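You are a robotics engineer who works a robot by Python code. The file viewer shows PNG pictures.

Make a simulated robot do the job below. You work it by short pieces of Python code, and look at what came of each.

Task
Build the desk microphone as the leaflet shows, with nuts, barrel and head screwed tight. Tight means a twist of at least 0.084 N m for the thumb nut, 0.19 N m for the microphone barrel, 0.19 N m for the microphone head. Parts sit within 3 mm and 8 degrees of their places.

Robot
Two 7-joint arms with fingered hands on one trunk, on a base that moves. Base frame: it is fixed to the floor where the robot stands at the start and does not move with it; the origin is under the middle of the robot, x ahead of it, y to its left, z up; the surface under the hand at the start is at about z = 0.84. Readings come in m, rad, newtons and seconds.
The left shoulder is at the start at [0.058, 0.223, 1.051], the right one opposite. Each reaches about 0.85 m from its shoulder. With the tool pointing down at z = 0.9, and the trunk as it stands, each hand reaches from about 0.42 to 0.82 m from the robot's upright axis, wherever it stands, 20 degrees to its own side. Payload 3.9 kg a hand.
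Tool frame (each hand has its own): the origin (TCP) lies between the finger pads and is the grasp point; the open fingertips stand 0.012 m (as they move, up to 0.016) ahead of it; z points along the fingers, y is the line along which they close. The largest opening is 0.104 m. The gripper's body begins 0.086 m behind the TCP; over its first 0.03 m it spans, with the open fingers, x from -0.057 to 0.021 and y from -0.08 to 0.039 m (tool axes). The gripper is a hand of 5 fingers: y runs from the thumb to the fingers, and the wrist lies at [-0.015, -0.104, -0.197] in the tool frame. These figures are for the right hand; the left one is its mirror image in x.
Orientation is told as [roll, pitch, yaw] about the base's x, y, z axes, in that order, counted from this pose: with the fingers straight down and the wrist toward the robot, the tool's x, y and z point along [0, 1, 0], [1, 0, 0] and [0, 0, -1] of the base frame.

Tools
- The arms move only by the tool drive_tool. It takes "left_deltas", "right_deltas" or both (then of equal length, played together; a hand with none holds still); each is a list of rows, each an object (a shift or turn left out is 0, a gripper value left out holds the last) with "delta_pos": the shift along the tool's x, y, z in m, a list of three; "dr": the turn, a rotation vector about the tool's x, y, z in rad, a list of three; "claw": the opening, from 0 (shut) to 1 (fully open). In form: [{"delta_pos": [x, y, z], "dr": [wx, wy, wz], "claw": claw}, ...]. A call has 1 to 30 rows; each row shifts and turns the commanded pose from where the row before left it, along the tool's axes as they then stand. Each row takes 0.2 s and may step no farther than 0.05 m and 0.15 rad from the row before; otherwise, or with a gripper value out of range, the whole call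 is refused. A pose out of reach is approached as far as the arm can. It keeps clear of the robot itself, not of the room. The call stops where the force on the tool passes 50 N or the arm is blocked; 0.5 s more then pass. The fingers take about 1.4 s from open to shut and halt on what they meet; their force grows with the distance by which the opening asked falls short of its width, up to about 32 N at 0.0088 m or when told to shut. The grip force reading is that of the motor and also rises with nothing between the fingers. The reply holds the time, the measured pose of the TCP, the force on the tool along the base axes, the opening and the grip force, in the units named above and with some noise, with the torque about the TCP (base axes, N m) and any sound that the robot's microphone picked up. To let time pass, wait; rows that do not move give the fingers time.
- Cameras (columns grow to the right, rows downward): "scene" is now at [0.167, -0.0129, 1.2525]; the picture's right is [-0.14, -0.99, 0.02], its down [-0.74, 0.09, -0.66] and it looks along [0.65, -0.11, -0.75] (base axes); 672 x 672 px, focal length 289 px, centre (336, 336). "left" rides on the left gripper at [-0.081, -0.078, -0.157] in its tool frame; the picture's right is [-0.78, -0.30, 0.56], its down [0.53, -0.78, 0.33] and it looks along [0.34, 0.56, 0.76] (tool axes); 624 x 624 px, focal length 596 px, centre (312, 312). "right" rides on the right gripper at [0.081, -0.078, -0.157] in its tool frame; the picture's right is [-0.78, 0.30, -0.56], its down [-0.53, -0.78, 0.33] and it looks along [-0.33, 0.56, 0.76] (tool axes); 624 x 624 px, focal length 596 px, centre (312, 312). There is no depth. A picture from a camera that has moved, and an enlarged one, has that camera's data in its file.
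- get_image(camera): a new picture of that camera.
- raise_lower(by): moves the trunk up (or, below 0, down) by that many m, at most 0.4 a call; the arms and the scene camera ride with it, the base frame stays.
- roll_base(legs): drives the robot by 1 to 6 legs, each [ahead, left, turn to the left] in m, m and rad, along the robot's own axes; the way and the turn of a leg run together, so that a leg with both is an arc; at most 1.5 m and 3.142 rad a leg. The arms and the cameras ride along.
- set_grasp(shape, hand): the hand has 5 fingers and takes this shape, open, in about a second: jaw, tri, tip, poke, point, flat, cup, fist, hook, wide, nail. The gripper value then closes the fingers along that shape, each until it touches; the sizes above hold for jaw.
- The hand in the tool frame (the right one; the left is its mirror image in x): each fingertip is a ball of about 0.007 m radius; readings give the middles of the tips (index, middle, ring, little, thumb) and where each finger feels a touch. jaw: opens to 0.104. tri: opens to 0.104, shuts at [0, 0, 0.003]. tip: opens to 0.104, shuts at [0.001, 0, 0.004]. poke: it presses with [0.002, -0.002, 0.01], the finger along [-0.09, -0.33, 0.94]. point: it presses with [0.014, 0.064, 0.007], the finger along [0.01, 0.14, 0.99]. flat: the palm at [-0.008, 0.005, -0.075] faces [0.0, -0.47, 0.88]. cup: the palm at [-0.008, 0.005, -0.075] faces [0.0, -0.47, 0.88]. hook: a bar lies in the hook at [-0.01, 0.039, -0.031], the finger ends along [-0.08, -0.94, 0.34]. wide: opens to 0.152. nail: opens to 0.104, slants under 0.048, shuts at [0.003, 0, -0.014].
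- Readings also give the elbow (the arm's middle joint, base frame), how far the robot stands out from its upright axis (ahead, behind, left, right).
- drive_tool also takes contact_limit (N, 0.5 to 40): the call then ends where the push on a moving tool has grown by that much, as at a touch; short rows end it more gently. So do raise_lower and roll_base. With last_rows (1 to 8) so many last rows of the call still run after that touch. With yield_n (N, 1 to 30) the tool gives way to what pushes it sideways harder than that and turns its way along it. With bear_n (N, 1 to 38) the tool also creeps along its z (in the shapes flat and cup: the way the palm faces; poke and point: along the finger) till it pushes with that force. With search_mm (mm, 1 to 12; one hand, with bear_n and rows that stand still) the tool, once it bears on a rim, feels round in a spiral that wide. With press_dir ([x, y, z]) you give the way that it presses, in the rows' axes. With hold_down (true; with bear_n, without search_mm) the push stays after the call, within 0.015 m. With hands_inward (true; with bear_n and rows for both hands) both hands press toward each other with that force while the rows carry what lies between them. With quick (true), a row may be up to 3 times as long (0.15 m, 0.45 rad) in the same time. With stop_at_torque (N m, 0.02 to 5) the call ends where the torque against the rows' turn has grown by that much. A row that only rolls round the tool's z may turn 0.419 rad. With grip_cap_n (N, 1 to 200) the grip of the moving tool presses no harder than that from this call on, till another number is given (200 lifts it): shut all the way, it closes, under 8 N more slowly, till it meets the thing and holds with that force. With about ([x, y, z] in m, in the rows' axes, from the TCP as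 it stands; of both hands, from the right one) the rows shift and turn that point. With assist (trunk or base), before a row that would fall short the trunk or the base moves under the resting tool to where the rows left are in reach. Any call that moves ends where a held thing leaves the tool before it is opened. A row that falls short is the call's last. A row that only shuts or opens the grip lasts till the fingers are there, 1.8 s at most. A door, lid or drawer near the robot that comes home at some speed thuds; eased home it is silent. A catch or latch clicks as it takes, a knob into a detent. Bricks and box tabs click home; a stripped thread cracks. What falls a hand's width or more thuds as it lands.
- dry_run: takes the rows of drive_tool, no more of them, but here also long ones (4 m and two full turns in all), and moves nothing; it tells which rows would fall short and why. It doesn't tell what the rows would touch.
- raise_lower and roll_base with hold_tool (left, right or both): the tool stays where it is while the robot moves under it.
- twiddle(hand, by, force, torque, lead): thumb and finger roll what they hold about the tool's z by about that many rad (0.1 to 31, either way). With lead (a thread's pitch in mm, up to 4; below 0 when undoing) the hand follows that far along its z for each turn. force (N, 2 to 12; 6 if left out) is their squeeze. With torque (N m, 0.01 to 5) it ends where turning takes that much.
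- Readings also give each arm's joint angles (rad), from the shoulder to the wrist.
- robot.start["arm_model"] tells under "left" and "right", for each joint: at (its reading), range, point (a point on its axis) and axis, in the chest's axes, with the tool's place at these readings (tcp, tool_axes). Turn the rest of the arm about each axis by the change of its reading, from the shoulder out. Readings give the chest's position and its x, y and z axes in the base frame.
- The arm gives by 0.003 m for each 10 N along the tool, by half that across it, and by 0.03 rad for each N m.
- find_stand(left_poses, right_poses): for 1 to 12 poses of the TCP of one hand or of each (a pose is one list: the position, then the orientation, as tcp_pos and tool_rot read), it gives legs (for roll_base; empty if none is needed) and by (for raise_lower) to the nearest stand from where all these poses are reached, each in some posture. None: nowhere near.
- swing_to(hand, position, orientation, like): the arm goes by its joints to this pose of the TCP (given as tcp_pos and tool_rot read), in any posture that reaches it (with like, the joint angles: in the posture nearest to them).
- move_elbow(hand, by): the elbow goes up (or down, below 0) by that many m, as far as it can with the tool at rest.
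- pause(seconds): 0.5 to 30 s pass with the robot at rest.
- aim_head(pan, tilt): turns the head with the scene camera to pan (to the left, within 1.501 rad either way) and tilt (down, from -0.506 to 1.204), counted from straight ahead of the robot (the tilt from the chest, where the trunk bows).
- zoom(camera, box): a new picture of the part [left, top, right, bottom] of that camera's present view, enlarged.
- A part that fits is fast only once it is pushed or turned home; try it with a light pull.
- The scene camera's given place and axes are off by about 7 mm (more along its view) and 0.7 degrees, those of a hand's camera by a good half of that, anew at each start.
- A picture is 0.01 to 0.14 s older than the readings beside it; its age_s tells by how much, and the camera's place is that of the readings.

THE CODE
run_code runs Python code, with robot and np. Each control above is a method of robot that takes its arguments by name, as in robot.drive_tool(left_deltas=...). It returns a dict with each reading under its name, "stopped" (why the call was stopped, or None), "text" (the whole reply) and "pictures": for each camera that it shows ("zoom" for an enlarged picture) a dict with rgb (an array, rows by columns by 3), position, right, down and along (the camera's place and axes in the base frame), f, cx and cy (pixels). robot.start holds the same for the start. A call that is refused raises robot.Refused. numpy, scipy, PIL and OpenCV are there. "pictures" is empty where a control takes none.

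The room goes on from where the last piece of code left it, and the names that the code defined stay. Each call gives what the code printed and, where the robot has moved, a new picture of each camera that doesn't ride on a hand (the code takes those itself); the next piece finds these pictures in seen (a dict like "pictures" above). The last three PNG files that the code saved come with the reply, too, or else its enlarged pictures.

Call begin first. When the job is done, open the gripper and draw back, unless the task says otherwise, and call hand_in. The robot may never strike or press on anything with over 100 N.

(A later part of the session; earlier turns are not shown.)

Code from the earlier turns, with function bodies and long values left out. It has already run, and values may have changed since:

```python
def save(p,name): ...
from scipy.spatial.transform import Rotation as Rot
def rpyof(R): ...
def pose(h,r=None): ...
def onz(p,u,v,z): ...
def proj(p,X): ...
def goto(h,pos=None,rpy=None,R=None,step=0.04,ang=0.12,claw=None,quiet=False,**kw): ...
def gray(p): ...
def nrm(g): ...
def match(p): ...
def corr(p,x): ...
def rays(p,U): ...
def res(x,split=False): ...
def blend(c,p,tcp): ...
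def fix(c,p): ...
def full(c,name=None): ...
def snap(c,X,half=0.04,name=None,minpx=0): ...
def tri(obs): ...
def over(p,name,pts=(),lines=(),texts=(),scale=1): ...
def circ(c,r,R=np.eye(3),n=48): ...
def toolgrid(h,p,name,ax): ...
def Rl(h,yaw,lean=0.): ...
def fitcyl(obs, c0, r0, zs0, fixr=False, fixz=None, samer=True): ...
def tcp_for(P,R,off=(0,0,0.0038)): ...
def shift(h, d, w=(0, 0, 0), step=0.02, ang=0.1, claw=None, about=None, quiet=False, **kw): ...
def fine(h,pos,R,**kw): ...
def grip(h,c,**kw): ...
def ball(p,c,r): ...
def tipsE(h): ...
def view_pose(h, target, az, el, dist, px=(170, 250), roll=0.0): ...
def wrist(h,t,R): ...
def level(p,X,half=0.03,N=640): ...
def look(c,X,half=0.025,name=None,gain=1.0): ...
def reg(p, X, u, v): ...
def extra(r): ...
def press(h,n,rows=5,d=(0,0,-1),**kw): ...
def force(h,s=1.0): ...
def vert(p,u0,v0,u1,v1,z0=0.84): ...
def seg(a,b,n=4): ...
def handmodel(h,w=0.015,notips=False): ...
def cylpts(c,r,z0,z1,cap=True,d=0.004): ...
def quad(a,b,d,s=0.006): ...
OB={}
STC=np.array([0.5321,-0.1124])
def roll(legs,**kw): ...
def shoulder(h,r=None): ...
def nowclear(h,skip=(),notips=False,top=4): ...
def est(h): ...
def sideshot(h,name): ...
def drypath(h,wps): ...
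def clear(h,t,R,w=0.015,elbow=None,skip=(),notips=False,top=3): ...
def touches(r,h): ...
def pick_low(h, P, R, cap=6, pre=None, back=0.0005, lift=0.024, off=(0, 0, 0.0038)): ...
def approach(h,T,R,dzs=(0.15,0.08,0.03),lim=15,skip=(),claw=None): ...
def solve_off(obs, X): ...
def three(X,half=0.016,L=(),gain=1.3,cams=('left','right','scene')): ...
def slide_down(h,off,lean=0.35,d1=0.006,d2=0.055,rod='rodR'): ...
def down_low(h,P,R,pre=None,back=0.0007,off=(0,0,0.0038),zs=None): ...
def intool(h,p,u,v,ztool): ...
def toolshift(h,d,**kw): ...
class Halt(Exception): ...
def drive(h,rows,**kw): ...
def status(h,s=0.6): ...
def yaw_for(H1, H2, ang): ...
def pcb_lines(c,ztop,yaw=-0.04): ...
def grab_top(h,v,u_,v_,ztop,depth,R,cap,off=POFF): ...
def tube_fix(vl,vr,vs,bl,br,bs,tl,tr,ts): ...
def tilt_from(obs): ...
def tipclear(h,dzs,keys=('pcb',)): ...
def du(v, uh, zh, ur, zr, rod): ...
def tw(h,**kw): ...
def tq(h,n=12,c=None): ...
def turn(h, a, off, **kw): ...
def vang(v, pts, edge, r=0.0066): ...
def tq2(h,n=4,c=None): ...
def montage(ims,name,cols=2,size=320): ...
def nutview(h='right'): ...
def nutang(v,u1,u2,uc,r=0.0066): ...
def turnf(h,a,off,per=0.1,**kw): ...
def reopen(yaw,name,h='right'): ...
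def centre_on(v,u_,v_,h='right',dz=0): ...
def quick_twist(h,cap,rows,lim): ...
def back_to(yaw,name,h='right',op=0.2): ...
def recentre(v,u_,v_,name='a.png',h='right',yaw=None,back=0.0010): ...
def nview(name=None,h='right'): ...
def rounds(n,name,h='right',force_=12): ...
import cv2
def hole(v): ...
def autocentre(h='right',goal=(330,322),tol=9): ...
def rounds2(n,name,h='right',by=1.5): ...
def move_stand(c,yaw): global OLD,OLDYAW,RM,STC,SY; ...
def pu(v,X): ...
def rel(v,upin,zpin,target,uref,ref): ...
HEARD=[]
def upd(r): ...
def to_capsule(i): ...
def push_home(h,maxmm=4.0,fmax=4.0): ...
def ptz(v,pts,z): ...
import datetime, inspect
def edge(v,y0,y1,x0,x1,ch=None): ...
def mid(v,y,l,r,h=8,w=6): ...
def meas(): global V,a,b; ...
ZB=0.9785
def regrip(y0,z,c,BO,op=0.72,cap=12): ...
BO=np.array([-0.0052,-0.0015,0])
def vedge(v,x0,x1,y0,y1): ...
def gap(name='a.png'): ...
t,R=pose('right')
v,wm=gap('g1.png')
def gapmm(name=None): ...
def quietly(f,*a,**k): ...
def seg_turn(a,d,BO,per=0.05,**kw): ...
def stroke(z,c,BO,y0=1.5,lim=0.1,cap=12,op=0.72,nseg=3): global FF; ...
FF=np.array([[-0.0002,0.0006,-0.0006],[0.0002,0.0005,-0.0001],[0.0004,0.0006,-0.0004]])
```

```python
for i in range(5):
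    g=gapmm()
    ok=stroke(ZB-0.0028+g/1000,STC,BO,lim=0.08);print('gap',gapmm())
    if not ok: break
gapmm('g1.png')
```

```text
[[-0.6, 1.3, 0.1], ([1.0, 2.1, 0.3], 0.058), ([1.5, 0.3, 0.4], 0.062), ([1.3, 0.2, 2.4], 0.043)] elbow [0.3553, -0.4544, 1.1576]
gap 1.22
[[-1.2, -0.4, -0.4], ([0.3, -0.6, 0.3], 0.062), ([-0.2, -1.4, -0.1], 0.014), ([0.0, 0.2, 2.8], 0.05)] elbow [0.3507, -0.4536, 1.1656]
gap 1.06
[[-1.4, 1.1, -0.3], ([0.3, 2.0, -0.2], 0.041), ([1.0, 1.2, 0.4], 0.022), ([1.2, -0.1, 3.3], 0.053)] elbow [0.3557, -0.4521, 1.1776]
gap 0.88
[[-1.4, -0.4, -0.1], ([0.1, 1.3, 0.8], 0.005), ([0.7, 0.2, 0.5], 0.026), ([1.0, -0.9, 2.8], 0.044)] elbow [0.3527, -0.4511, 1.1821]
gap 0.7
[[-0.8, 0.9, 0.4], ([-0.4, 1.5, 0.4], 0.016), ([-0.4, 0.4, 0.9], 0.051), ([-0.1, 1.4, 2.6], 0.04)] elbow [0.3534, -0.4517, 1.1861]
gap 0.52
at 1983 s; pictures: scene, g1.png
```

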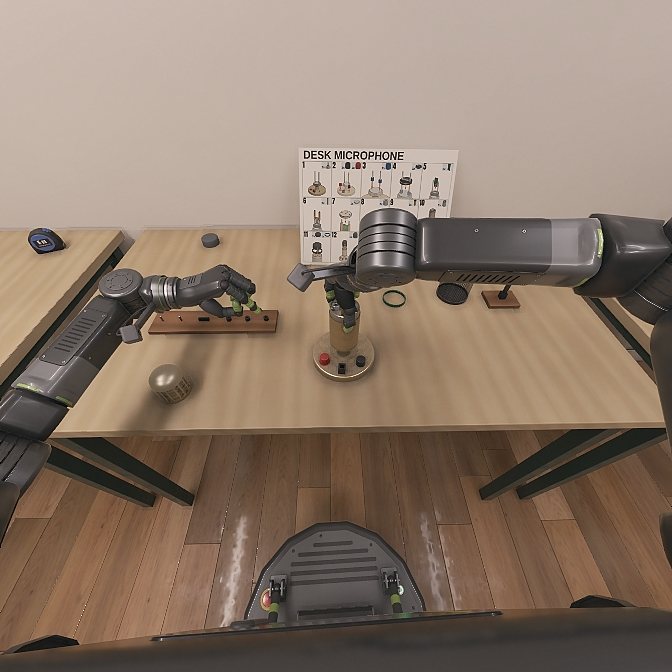

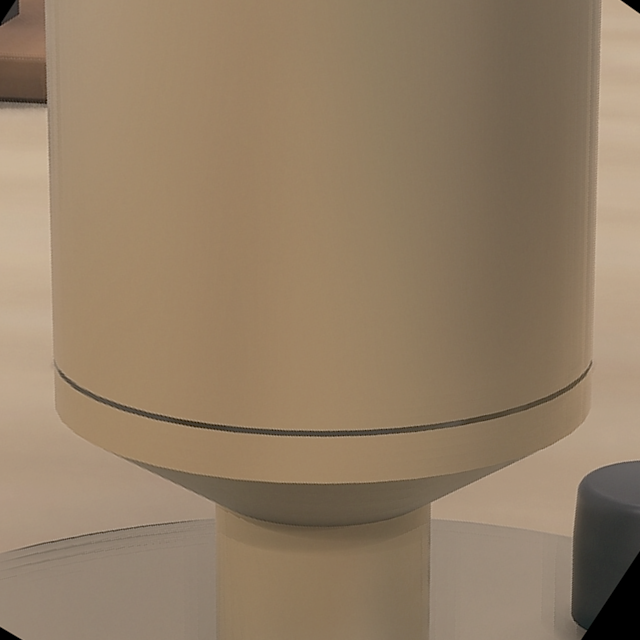

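```python
for i in range(2):
    g=gapmm()
    ok=stroke(ZB-0.0028+g/1000,STC,BO,lim=0.08);print('gap',gapmm())
    if not ok: break
gapmm('g1.png')
```

```text
[[-1.0, 0.6, 0.3], ([-0.0, 0.8, 0.5], 0.007), ([-0.8, -0.4, 0.0], 0.075), ([0.3, 0.4, 1.4], 0.038)] elbow [0.3554, -0.4541, 1.1937]
gap 0.32
[[-0.4, 1.0, -0.3], ([0.3, -1.2, 0.4], 0.034), ([1.3, -1.7, 2.7], 0.037), ([1.2, -1.6, 2.3], 0.044)] elbow [0.3512, -0.4497, 1.2063]
gap 0.16
at 2012 s; pictures: scene, g1.png
```

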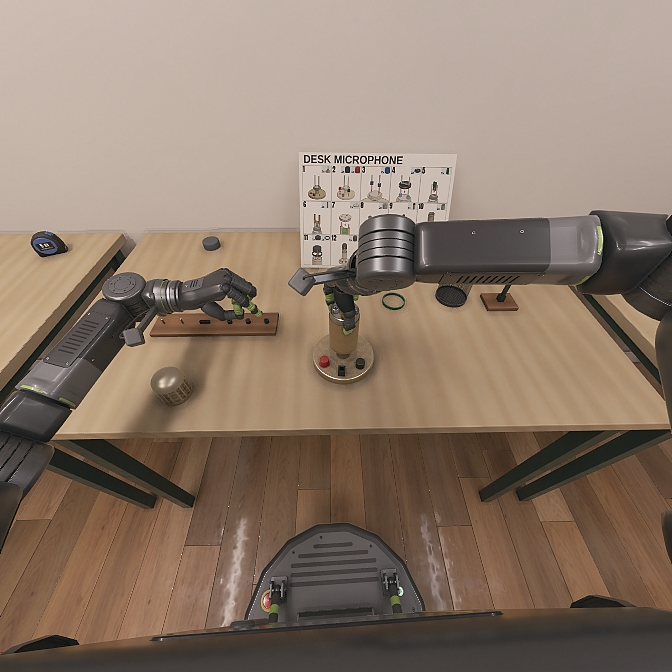

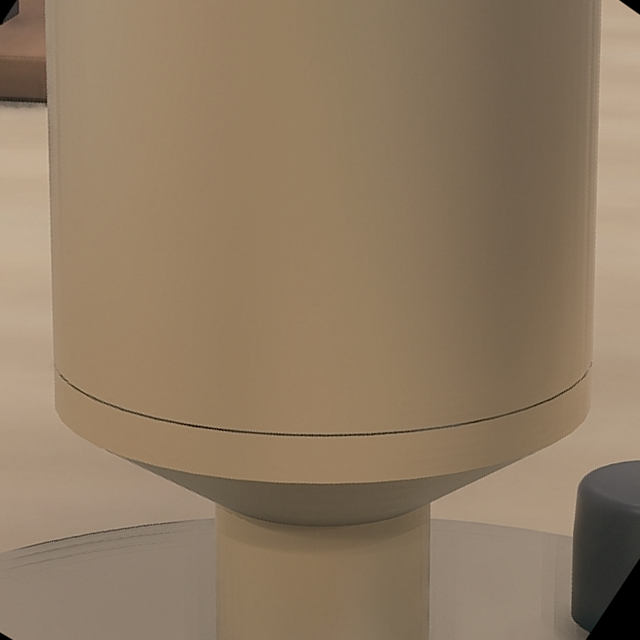

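```python
quietly(regrip,1.5,ZB-0.0027,STC,BO,0.72,20)
status('right')
for i in range(4):
    T,F=tq('right',1,BO)
    if F[2]>4: break
    shift('right',[F[0]/8000,F[1]/8000,-0.001],quiet=True)
for k in range(6):
    r=seg_turn(0.2,FF[k//2]*[0.5,0.5,0],BO,per=0.025,stop_at_torque=0.08)
    T,F=tq('right',2,BO)
    if r['stopped'] or T>0.11: print(r['stopped']);break
print(gapmm('g1.png'))
```

```text
['right_touch: [[0.0036, 0.0262, 0.0037], [-0.0101, 0.0275, 0.0041], [-0.0242, 0.0236, -0.0006], -, [-0.0007, -0.0282, 0.0038]]']
  tips [0.0058, 0.0286, 0.0034] [-0.0108, 0.0329, 0.0048] [0.0013, -0.0335, 0.0036] w 0.046 gf 20.2 F [-0.62, -0.55, -0.11] z 0.9739
  F [-0.71 -0.86  0.  ] T [-0.02  0.    0.05] sd [0. 0. 0.] about axis 0.056 yaw 1.499 gf 19.5 w 0.0462
  F [-1.29 -0.6  -0.1 ] T [-0.01  0.02  0.  ] sd [0. 0. 0.] about axis 0.005 yaw 1.499 gf 20.3 w 0.0462
  F [-0.62 -0.03  2.08] T [ 0.03 -0.01 -0.04] sd [0. 0. 0.] about axis -0.039 yaw 1.499 gf 20.1 w 0.0462
  F [-0.64 -0.93  4.42] T [ 0.    0.02 -0.04] sd [0. 0. 0.] about axis -0.034 yaw 1.497 gf 19.6 w 0.0459
  F [-0.38 -0.61  1.47] T [0.    0.045 0.045] sd [0.    0.025 0.005] about axis 0.049 yaw 1.451 gf 19.7 w 0.0456
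stopped in row 3 (right hand): the torque grew by the amount asked; the commanded pose is now the measured one
0.17
at 2024 s; pictures: scene, g1.png
```

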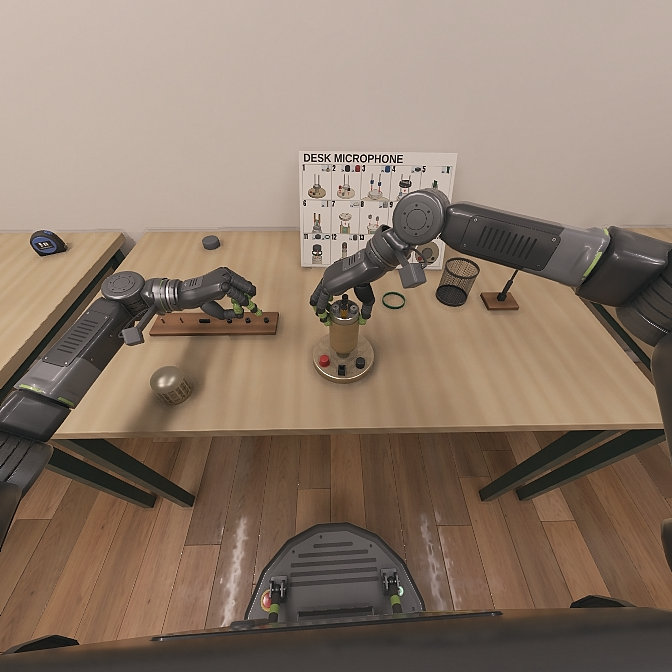

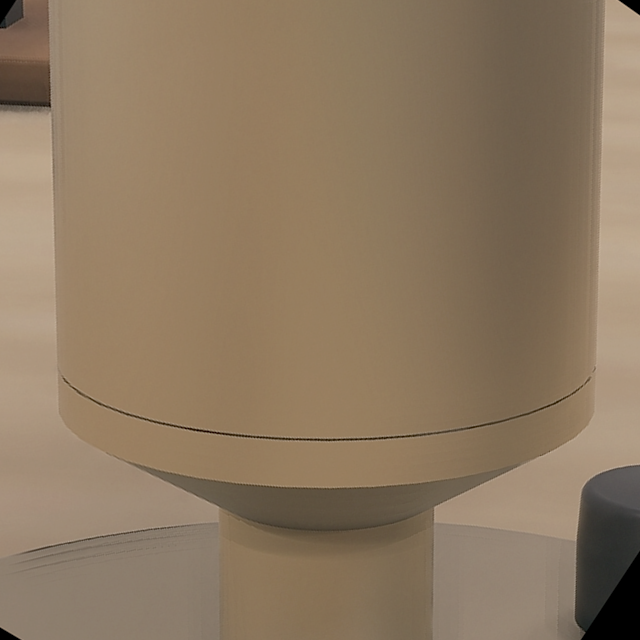

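```python
shift('right',[0,0,-0.001],quiet=True)
for k in range(6):
    r=seg_turn(0.19,FF[k//2]*[0.5,0.5,0],BO,per=0.025,stop_at_torque=0.08)
    T,F=tq('right',2,BO)
    if r['stopped'] or T>0.11: print(r['stopped']);break
print(gapmm('g1.png'))
```

```text
F [1.15 0.52 1.21] T [-0.03   0.015  0.18 ] sd [0.02  0.005 0.05 ] about axis 0.175 yaw 1.36 gf 19.4 w 0.0459
stopped in row 5 (right hand): the torque grew by the amount asked; the commanded pose is now the measured one
0.16
at 2028 s; pictures: scene, g1.png
```

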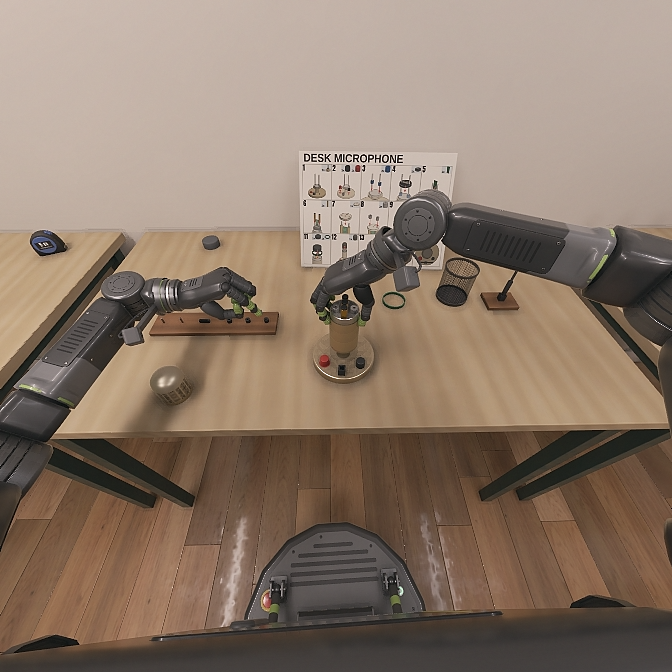

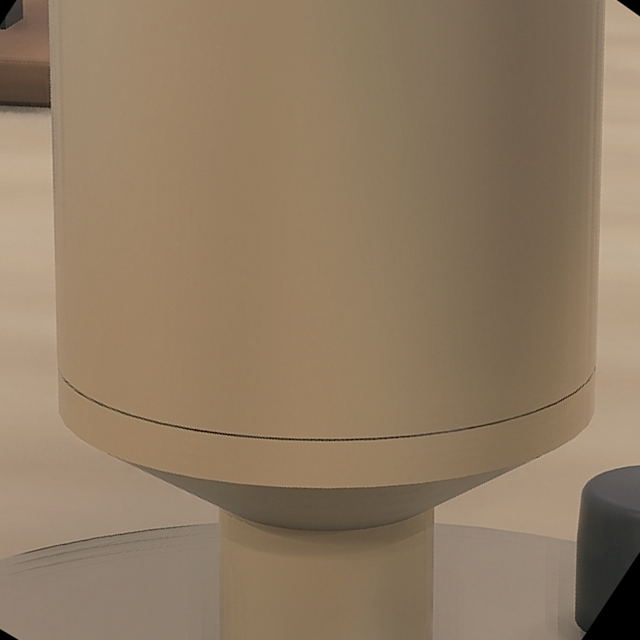

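```python
tq('right',8,BO)
v0=look('left',np.array([*STC,0.875]),0.08,name='a.png',gain=1.3)
for i in range(4):
    shift('right',[0,0,-0.0012],quiet=True)
    T,F=tq('right',2,BO)
    if F[2]>6: break
T,F=tq('right',8,BO)
for k in range(4):
    if T>0.27: break
    r=seg_turn(0.012,[0,0,0],BO,per=0.012)
    T,F=tq('right',8,BO)
v1=look('left',np.array([*STC,0.875]),0.08,name='b.png',gain=1.3)
```

```text
F [0.74 0.55 0.86] T [-0.038  0.019  0.195] sd [0.025 0.013 0.024] about axis 0.19 yaw 1.36 gf 20.3 w 0.0459
  F [ 0.44 -0.86  2.38] T [-0.04 -0.02  0.18] sd [0.02 0.02 0.01] about axis 0.183 yaw 1.36 gf 19.6 w 0.0459
  F [ 0.22 -0.42  4.23] T [-0.085 -0.005  0.195] sd [0.015 0.015 0.005] about axis 0.196 yaw 1.36 gf 20.0 w 0.0458
  F [-0.13 -0.2   5.64] T [-0.05  0.01  0.14] sd [0.03 0.02 0.02] about axis 0.141 yaw 1.358 gf 19.5 w 0.0459
  F [ 0.03 -0.26  7.32] T [-0.075 -0.01   0.155] sd [0.055 0.01  0.015] about axis 0.156 yaw 1.358 gf 20.2 w 0.0462
  F [-0.41 -0.79  7.37] T [-0.084 -0.025  0.14 ] sd [0.019 0.02  0.019] about axis 0.145 yaw 1.358 gf 20.1 w 0.0462
  F [-0.16 -1.13  7.75] T [-0.094  0.02   0.058] sd [0.016 0.012 0.037] about axis 0.063 yaw 1.341 gf 20.2 w 0.0459
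  F [-0.38 -0.33  7.66] T [-0.097  0.022  0.175] sd [0.012 0.015 0.017] about axis 0.178 yaw 1.337 gf 20.2 w 0.0461
  F [ 0.62 -0.61  7.87] T [-0.066  0.001  0.202] sd [0.019 0.015 0.02 ] about axis 0.204 yaw 1.327 gf 20.5 w 0.0457
  F [ 0.34 -0.25  7.9 ] T [-0.045  0.004  0.205] sd [0.02  0.016 0.03 ] about axis 0.205 yaw 1.312 gf 19.7 w 0.0457
at 2059 s; pictures: scene, a.png, b.png
```

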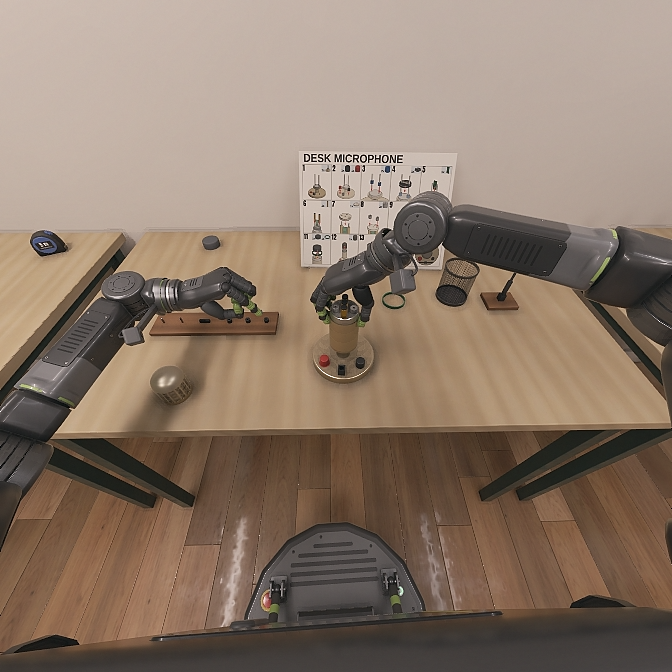

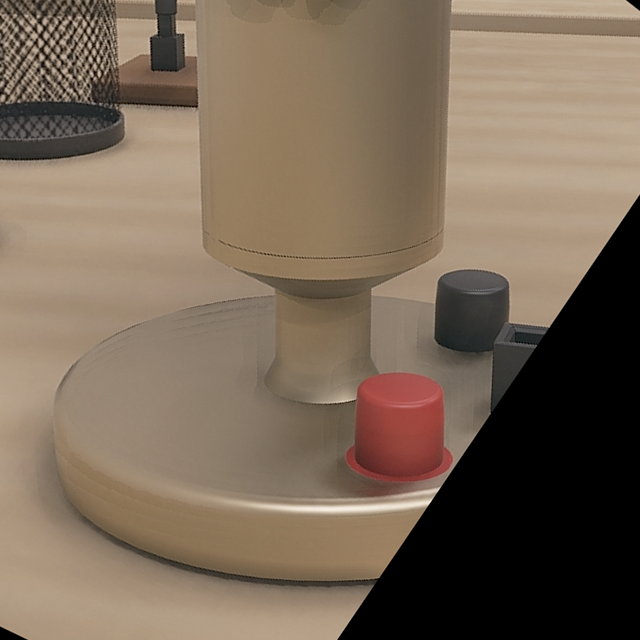

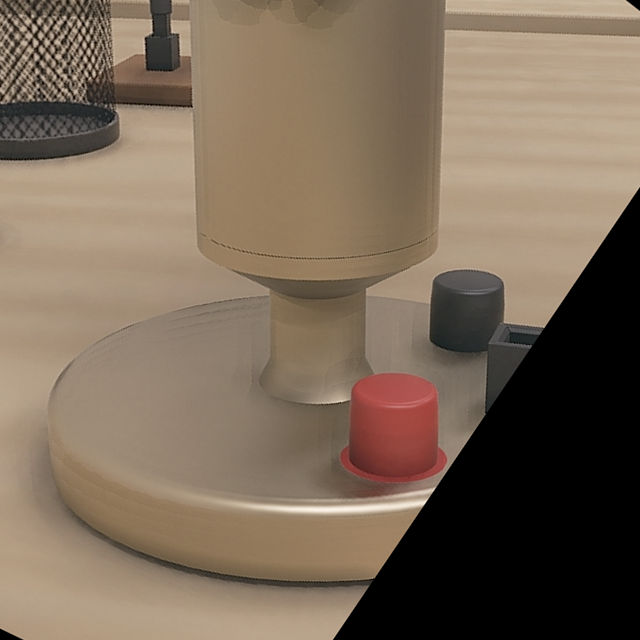

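```python
for k in range(6):
    if T>0.275: break
    r=seg_turn(0.015,[0,0,0],BO,per=0.015)
    T,F=tq('right',6,BO)
status('right')
v1=look('left',np.array([*STC,0.875]),0.08,name='b.png',gain=1.3)
```

```text
F [-0.1  -0.5   8.02] T [-0.067  0.008  0.233] sd [0.011 0.025 0.011] about axis 0.236 yaw 1.294 gf 20.2 w 0.0457
  F [-0.71 -1.7   8.09] T [-0.078  0.015  0.218] sd [0.022 0.018 0.015] about axis 0.228 yaw 1.282 gf 20.0 w 0.0462
  F [-0.11 -0.58  7.88] T [-0.085  0.018  0.225] sd [0.017 0.02  0.02 ] about axis 0.228 yaw 1.27 gf 19.8 w 0.0462
  F [-0.13 -0.47  7.98] T [-0.085  0.022  0.218] sd [0.01  0.026 0.027] about axis 0.221 yaw 1.25 gf 19.9 w 0.0461
  F [ 0.03 -0.03  7.6 ] T [-0.077  0.038  0.27 ] sd [0.015 0.019 0.012] about axis 0.27 yaw 1.241 gf 20.1 w 0.0459
  F [-0.92 -0.2   7.47] T [-0.062  0.     0.263] sd [0.015 0.013 0.025] about axis 0.267 yaw 1.219 gf 20.4 w 0.0459
['right_touch: [[0.003, 0.0252, 0.0031], [-0.0109, 0.0275, 0.0032], [-0.0252, 0.0227, 0.0001], -, [-0.0004, -0.0295, 0.0034]]']
  tips [0.0046, 0.0294, 0.0039] [-0.0104, 0.0332, 0.003] [-0.0001, -0.0343, 0.003] w 0.0459 gf 20.1 F [-1.68, -0.16, 7.84] z 0.9726
at 2081 s; pictures: scene, b.png
```

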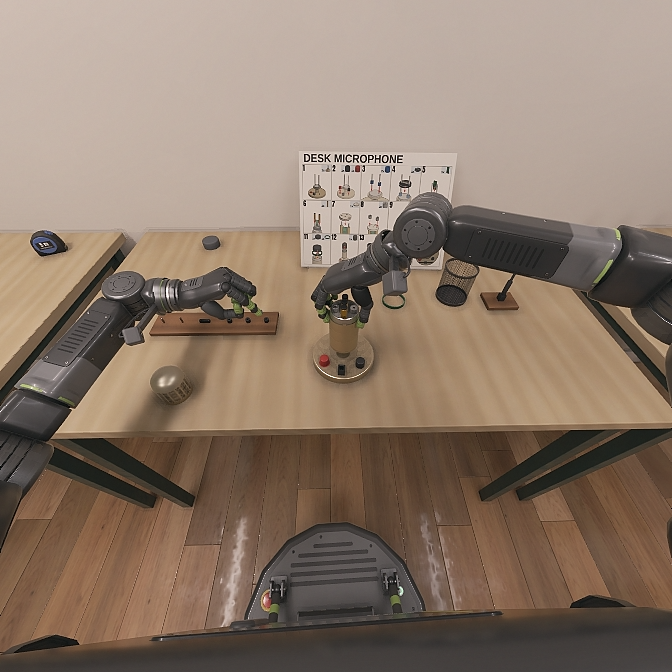

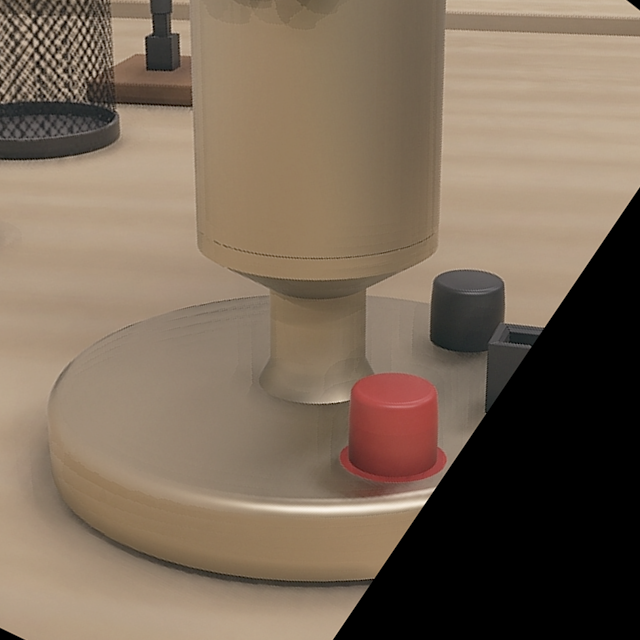

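```python
for k in range(4):
    if T>0.295: break
    r=seg_turn(0.02,[0,0,0],BO,per=0.01)
    T,F=tq('right',6,BO)
print(HEARD[-3:])
v1=look('left',np.array([*STC,0.875]),0.08,name='b.png',gain=1.3)
```

```text
F [-0.81 -0.26  7.61] T [-0.052  0.03   0.268] sd [0.013 0.024 0.013] about axis 0.272 yaw 1.201 gf 19.7 w 0.0459
  F [ 0.39 -0.64  7.53] T [-0.072  0.003  0.297] sd [0.02  0.02  0.014] about axis 0.298 yaw 1.187 gf 20.1 w 0.0457
[(1615.7, 'heard: snap'), (1669.9, 'heard: snap')]
at 2088 s; pictures: scene, b.png
```

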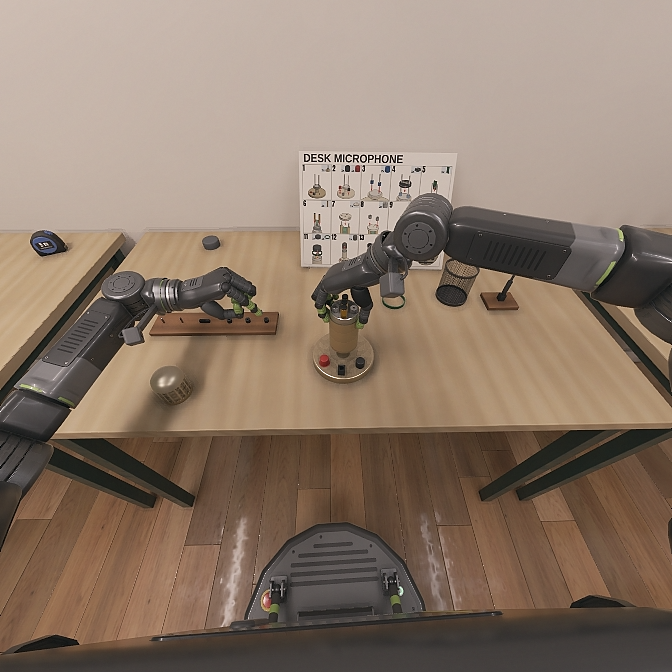

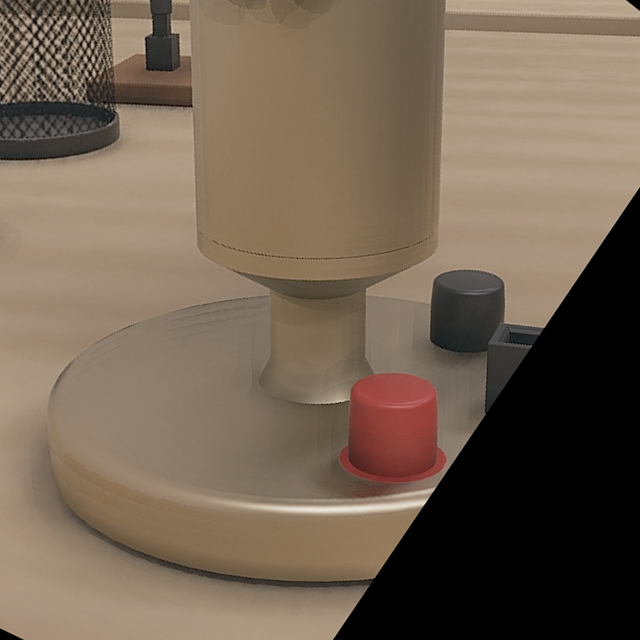

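```python
seg_turn(-0.015,[0,0,0.002],BO,per=0.005);tq('right',2,BO)
grip('right',0.75)
shift('right',[0,0,0.07],step=0.015)
OB['body']=np.vstack([cylpts(STC[0],STC[1],0.030,0.89,0.99)]) if False else OB.get('body',None)
X=np.array([*STC,0.99])
V=three(X,half=0.045,cams=('left','scene','right'))
```

```text
F [0.37 0.1  4.12] T [-0.045  0.005  0.25 ] sd [0.025 0.005 0.02 ] about axis 0.248 yaw 1.192 gf 20.2 w 0.0456
right t 2091.8 stop None pos [0.5194, -0.1178, 0.9729] rot [0.0, -0.007, 1.192] F [-0.2, 0.2, 0.1] T [-0.02, -0.01, -0.04] w 0.0795 gf 0.1
['right_fingertips: [[0.0066, 0.0461, 0.0038], [-0.0106, 0.0469, 0.0032], [-0.028, 0.0462, 0.0007], [-0.044, 0.0483, -0.0154], [-0.0006, -0.0472, 0.0028]]']
right t 2093.2 stop None pos [0.5194, -0.1162, 1.0402] rot [0.0, -0.004, 1.193] F [0.0, 0.5, 0.8] T [0.02, 0.0, 0.03] w 0.0793 gf 0.0
at 2094 s; pictures: scene, a.png, b.png, c.png
```

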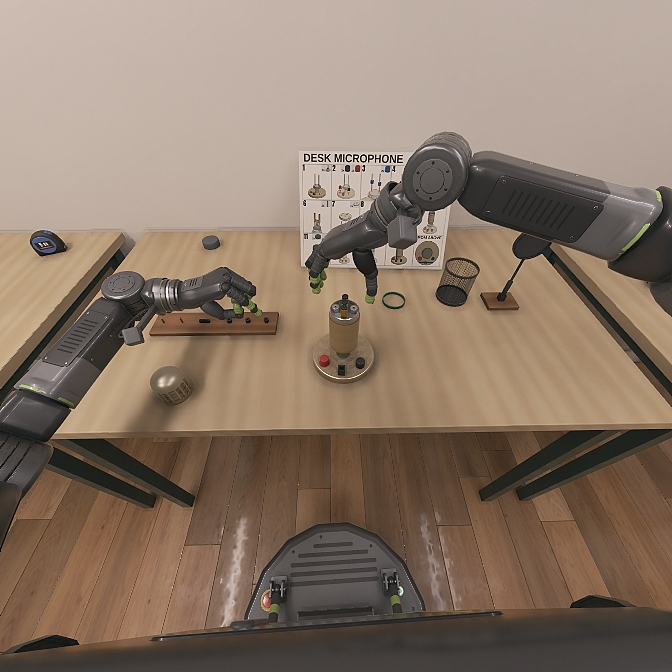

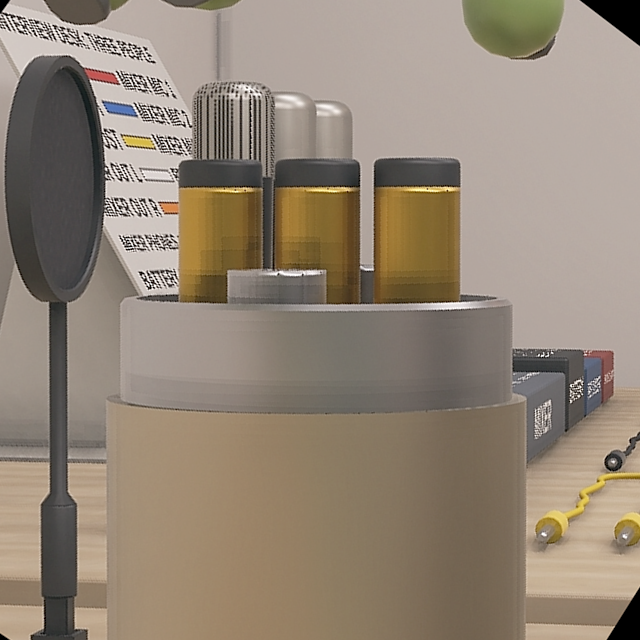

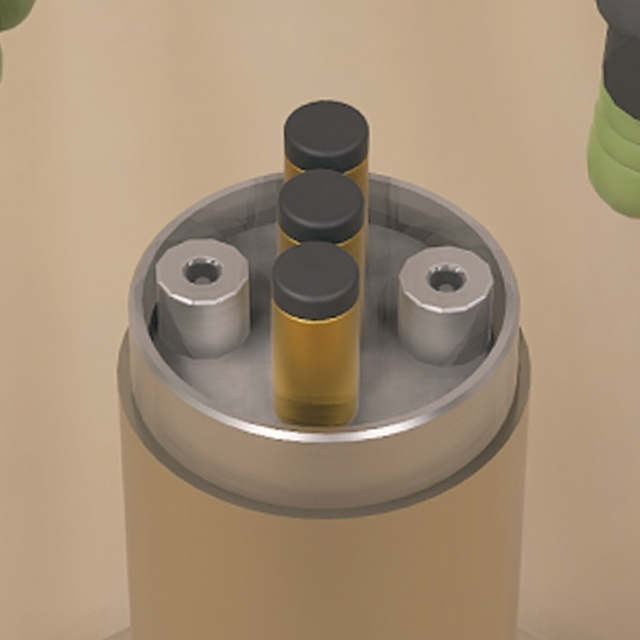

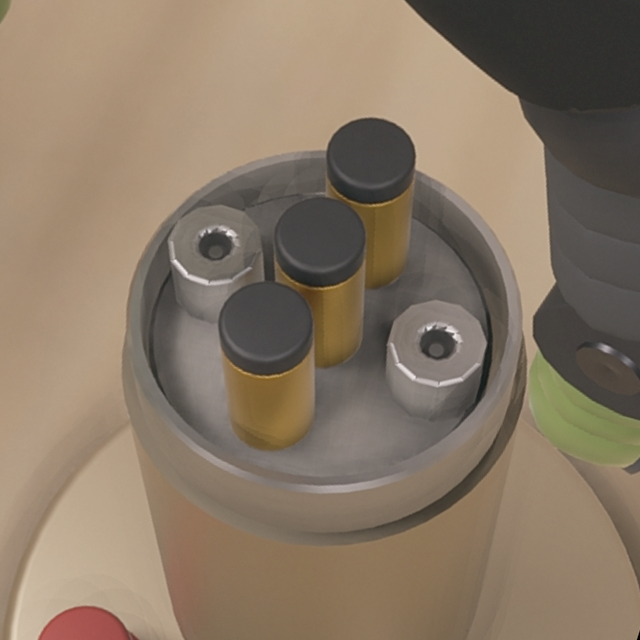

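```python
OB['body']=cylpts(STC,0.030,0.89,0.9935)
RG=Rl('right',0.8);GC=np.array([0.709,-0.269])
shift('right',[0,0,0.04],step=0.02,quiet=True)
goto('right',[0.66,-0.26,1.07],R=RG)
upd(robot.set_grasp(shape='tri',hand='right'))
for z in (0.93,0.85): print(clear('right',np.array([*GC,z]),RG,w=0.075))
goto('right',[GC[0],GC[1],0.91],R=RG,step=0.025)
print(nowclear('right'))
X=np.array([*GC,0.845])
L=[circ([*GC,0.847],0.0305)]
V=three(X,half=0.045,cams=('right','scene','left'),L=L)
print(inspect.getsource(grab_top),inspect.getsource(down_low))
```

```text
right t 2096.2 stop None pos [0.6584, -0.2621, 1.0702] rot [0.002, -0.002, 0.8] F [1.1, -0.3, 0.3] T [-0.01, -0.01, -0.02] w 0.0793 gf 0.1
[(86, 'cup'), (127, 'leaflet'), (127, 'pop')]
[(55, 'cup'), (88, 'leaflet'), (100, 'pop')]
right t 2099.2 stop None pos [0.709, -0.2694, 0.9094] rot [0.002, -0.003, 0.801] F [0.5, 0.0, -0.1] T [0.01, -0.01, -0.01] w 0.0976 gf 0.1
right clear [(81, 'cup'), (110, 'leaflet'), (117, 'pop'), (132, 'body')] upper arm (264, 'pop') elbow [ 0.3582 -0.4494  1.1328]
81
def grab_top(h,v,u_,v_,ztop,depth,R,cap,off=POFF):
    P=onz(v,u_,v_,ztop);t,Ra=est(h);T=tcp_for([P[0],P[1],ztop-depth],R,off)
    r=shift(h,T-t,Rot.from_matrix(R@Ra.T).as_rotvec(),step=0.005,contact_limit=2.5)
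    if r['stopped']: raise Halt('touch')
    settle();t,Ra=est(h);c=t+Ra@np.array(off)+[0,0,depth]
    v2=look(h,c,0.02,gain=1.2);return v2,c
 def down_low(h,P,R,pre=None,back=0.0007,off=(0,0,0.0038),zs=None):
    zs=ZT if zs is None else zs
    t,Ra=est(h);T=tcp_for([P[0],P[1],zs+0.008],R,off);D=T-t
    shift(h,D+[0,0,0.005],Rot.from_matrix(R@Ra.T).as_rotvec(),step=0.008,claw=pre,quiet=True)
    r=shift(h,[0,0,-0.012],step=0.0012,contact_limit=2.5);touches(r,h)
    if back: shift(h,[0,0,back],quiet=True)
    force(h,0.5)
at 2102 s; pictures: scene, a.png, b.png, c.png
```

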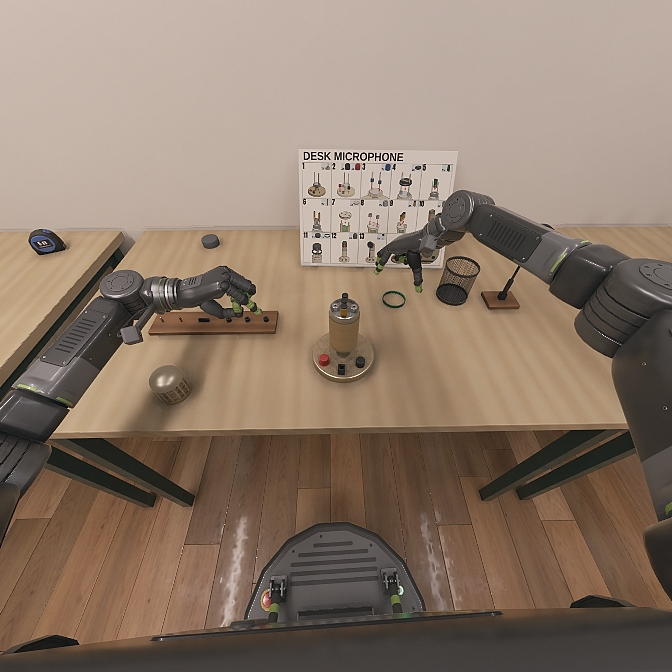

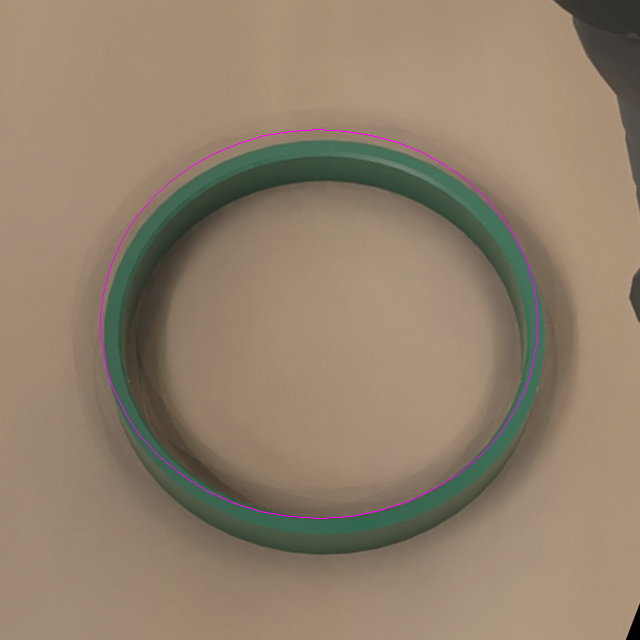

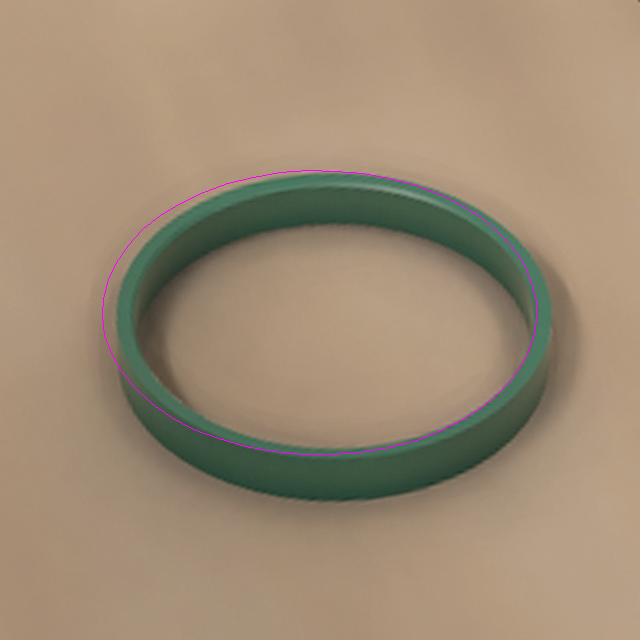

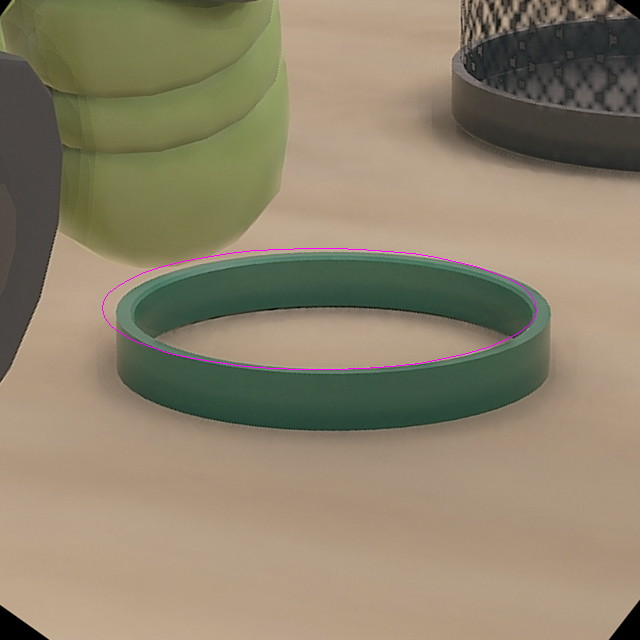

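```python
v=V[0]
pc=proj(v,np.array([[*GC,0.847]]))[0];print(pc)
P=onz(v,pc[0]+3.5,pc[1]+12.5,0.848);print(P, onz(V[1],334,313,0.848))
GOFF=(-0.0015,0,0.0038)
down_low('right',P,RG,pre=0.72,off=GOFF)
status('right')
V=three(np.array([*P[:2],0.845]),half=0.055,cams=('right','scene','left'))
```

```text
[320.     313.4346]
[ 0.7065 -0.2695  0.848 ] [ 0.7065 -0.2703  0.848 ]
right t 2107.7 stop stopped in row 9 (right hand): the force on the tool changed by as much as was asked; the commanded pose now lies on the row's line, as far along as the tool got pos [0.7051, -0.2698, 0.8521] rot [0.0, -0.005, 0.799] F [0.2, -0.6, 2.4] T [0.01, -0.1, 0.0] w 0.0756 gf 0.0
['right_touch: [-, [-0.012, 0.0441, 0.0123], -, -, -]']
F [-0.25, -0.26, 1.16] pos [0.7052, -0.2697, 0.8521]
['right_touch: [-, [-0.0124, 0.0452, 0.0123], -, -, -]']
  tips [0.009, 0.0438, 0.0032] [-0.0091, 0.0451, 0.0053] [0.0001, -0.0464, 0.0024] w 0.0761 gf 0.0 F [-0.37, -0.07, 0.92] z 0.8526
at 2110 s; pictures: scene, a.png, b.png, c.png
```

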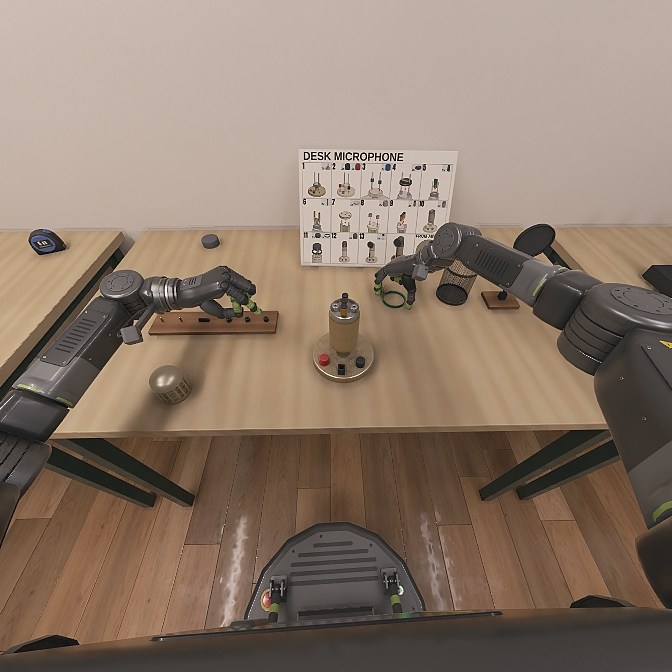

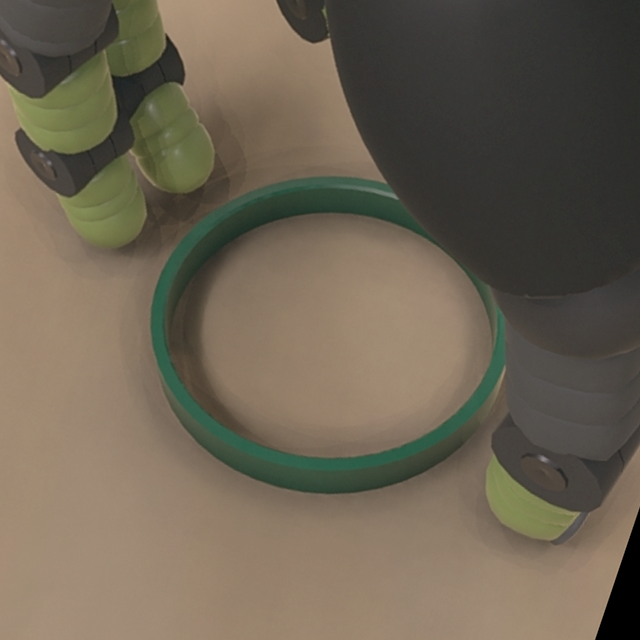

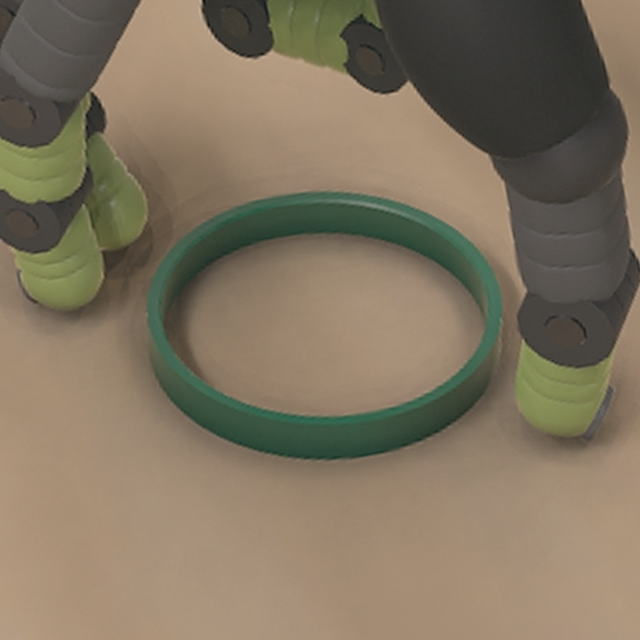

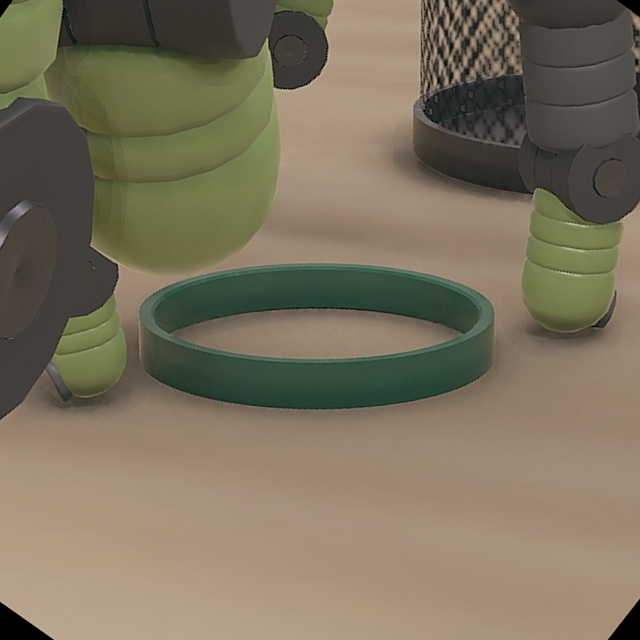

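```python
t,R=pose('right')
shift('right',[0,0,0.0005],w=R@np.array([-0.03,0,0]),quiet=True)
r=shift('right',[0,0,-0.004],step=0.0008,contact_limit=3);status('right')
grip('right',0.0,grip_cap_n=4);status('right')
V=three(np.array([*P[:2],0.845]),half=0.055,cams=('right','scene','left'))
```

```text
right t 2111.6 stop stopped in row 4 (right hand): the force on the tool changed by as much as was asked; the commanded pose now lies on the row's line, as far along as the tool got pos [0.7057, -0.2673, 0.8535] rot [0.0, -0.023, 0.801] F [0.1, -0.9, 0.4] T [-0.02, 0.0, 0.01] w 0.0756 gf 0.0
['right_touch: [-, -, -, -, [0.0039, -0.0509, 0.0109]]']
  tips [0.009, 0.0438, 0.0032] [-0.0086, 0.0451, 0.0042] [-0.0008, -0.0461, 0.0025] w 0.0748 gf 0.1 F [-0.79, -0.12, 0.84] z 0.8535
right t 2113.7 stop None pos [0.7057, -0.2679, 0.854] rot [-0.002, -0.023, 0.802] F [-0.6, 0.3, 1.5] T [-0.03, 0.0, -0.03] w 0.0554 gf 3.5
['right_fingertips: [[0.0086, 0.0346, 0.0044], [-0.0092, 0.0361, 0.0039], [-0.025, -0.0073, -0.0607], [-0.0358, -0.0081, -0.0661], [0.0007, -0.0348, 0.0034]]', 'right_touch: [[0.0084, 0.029, 0.0052], [-0.0078, 0.0299, 0.0063], -, -, [-0.0009, -0.0317, 0.0056]]']
['right_touch: [[0.0077, 0.029, 0.0052], [-0.0086, 0.0297, 0.0051], -, -, [0.0005, -0.0334, 0.006]]']
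  tips [0.0086, 0.0346, 0.0044] [-0.0092, 0.0361, 0.0039] [0.0007, -0.0348, 0.0034] w 0.0554 gf 3.8 F [-0.31, -0.17, 1.97] z 0.8539
at 2115 s; pictures: scene, a.png, b.png, c.png
```

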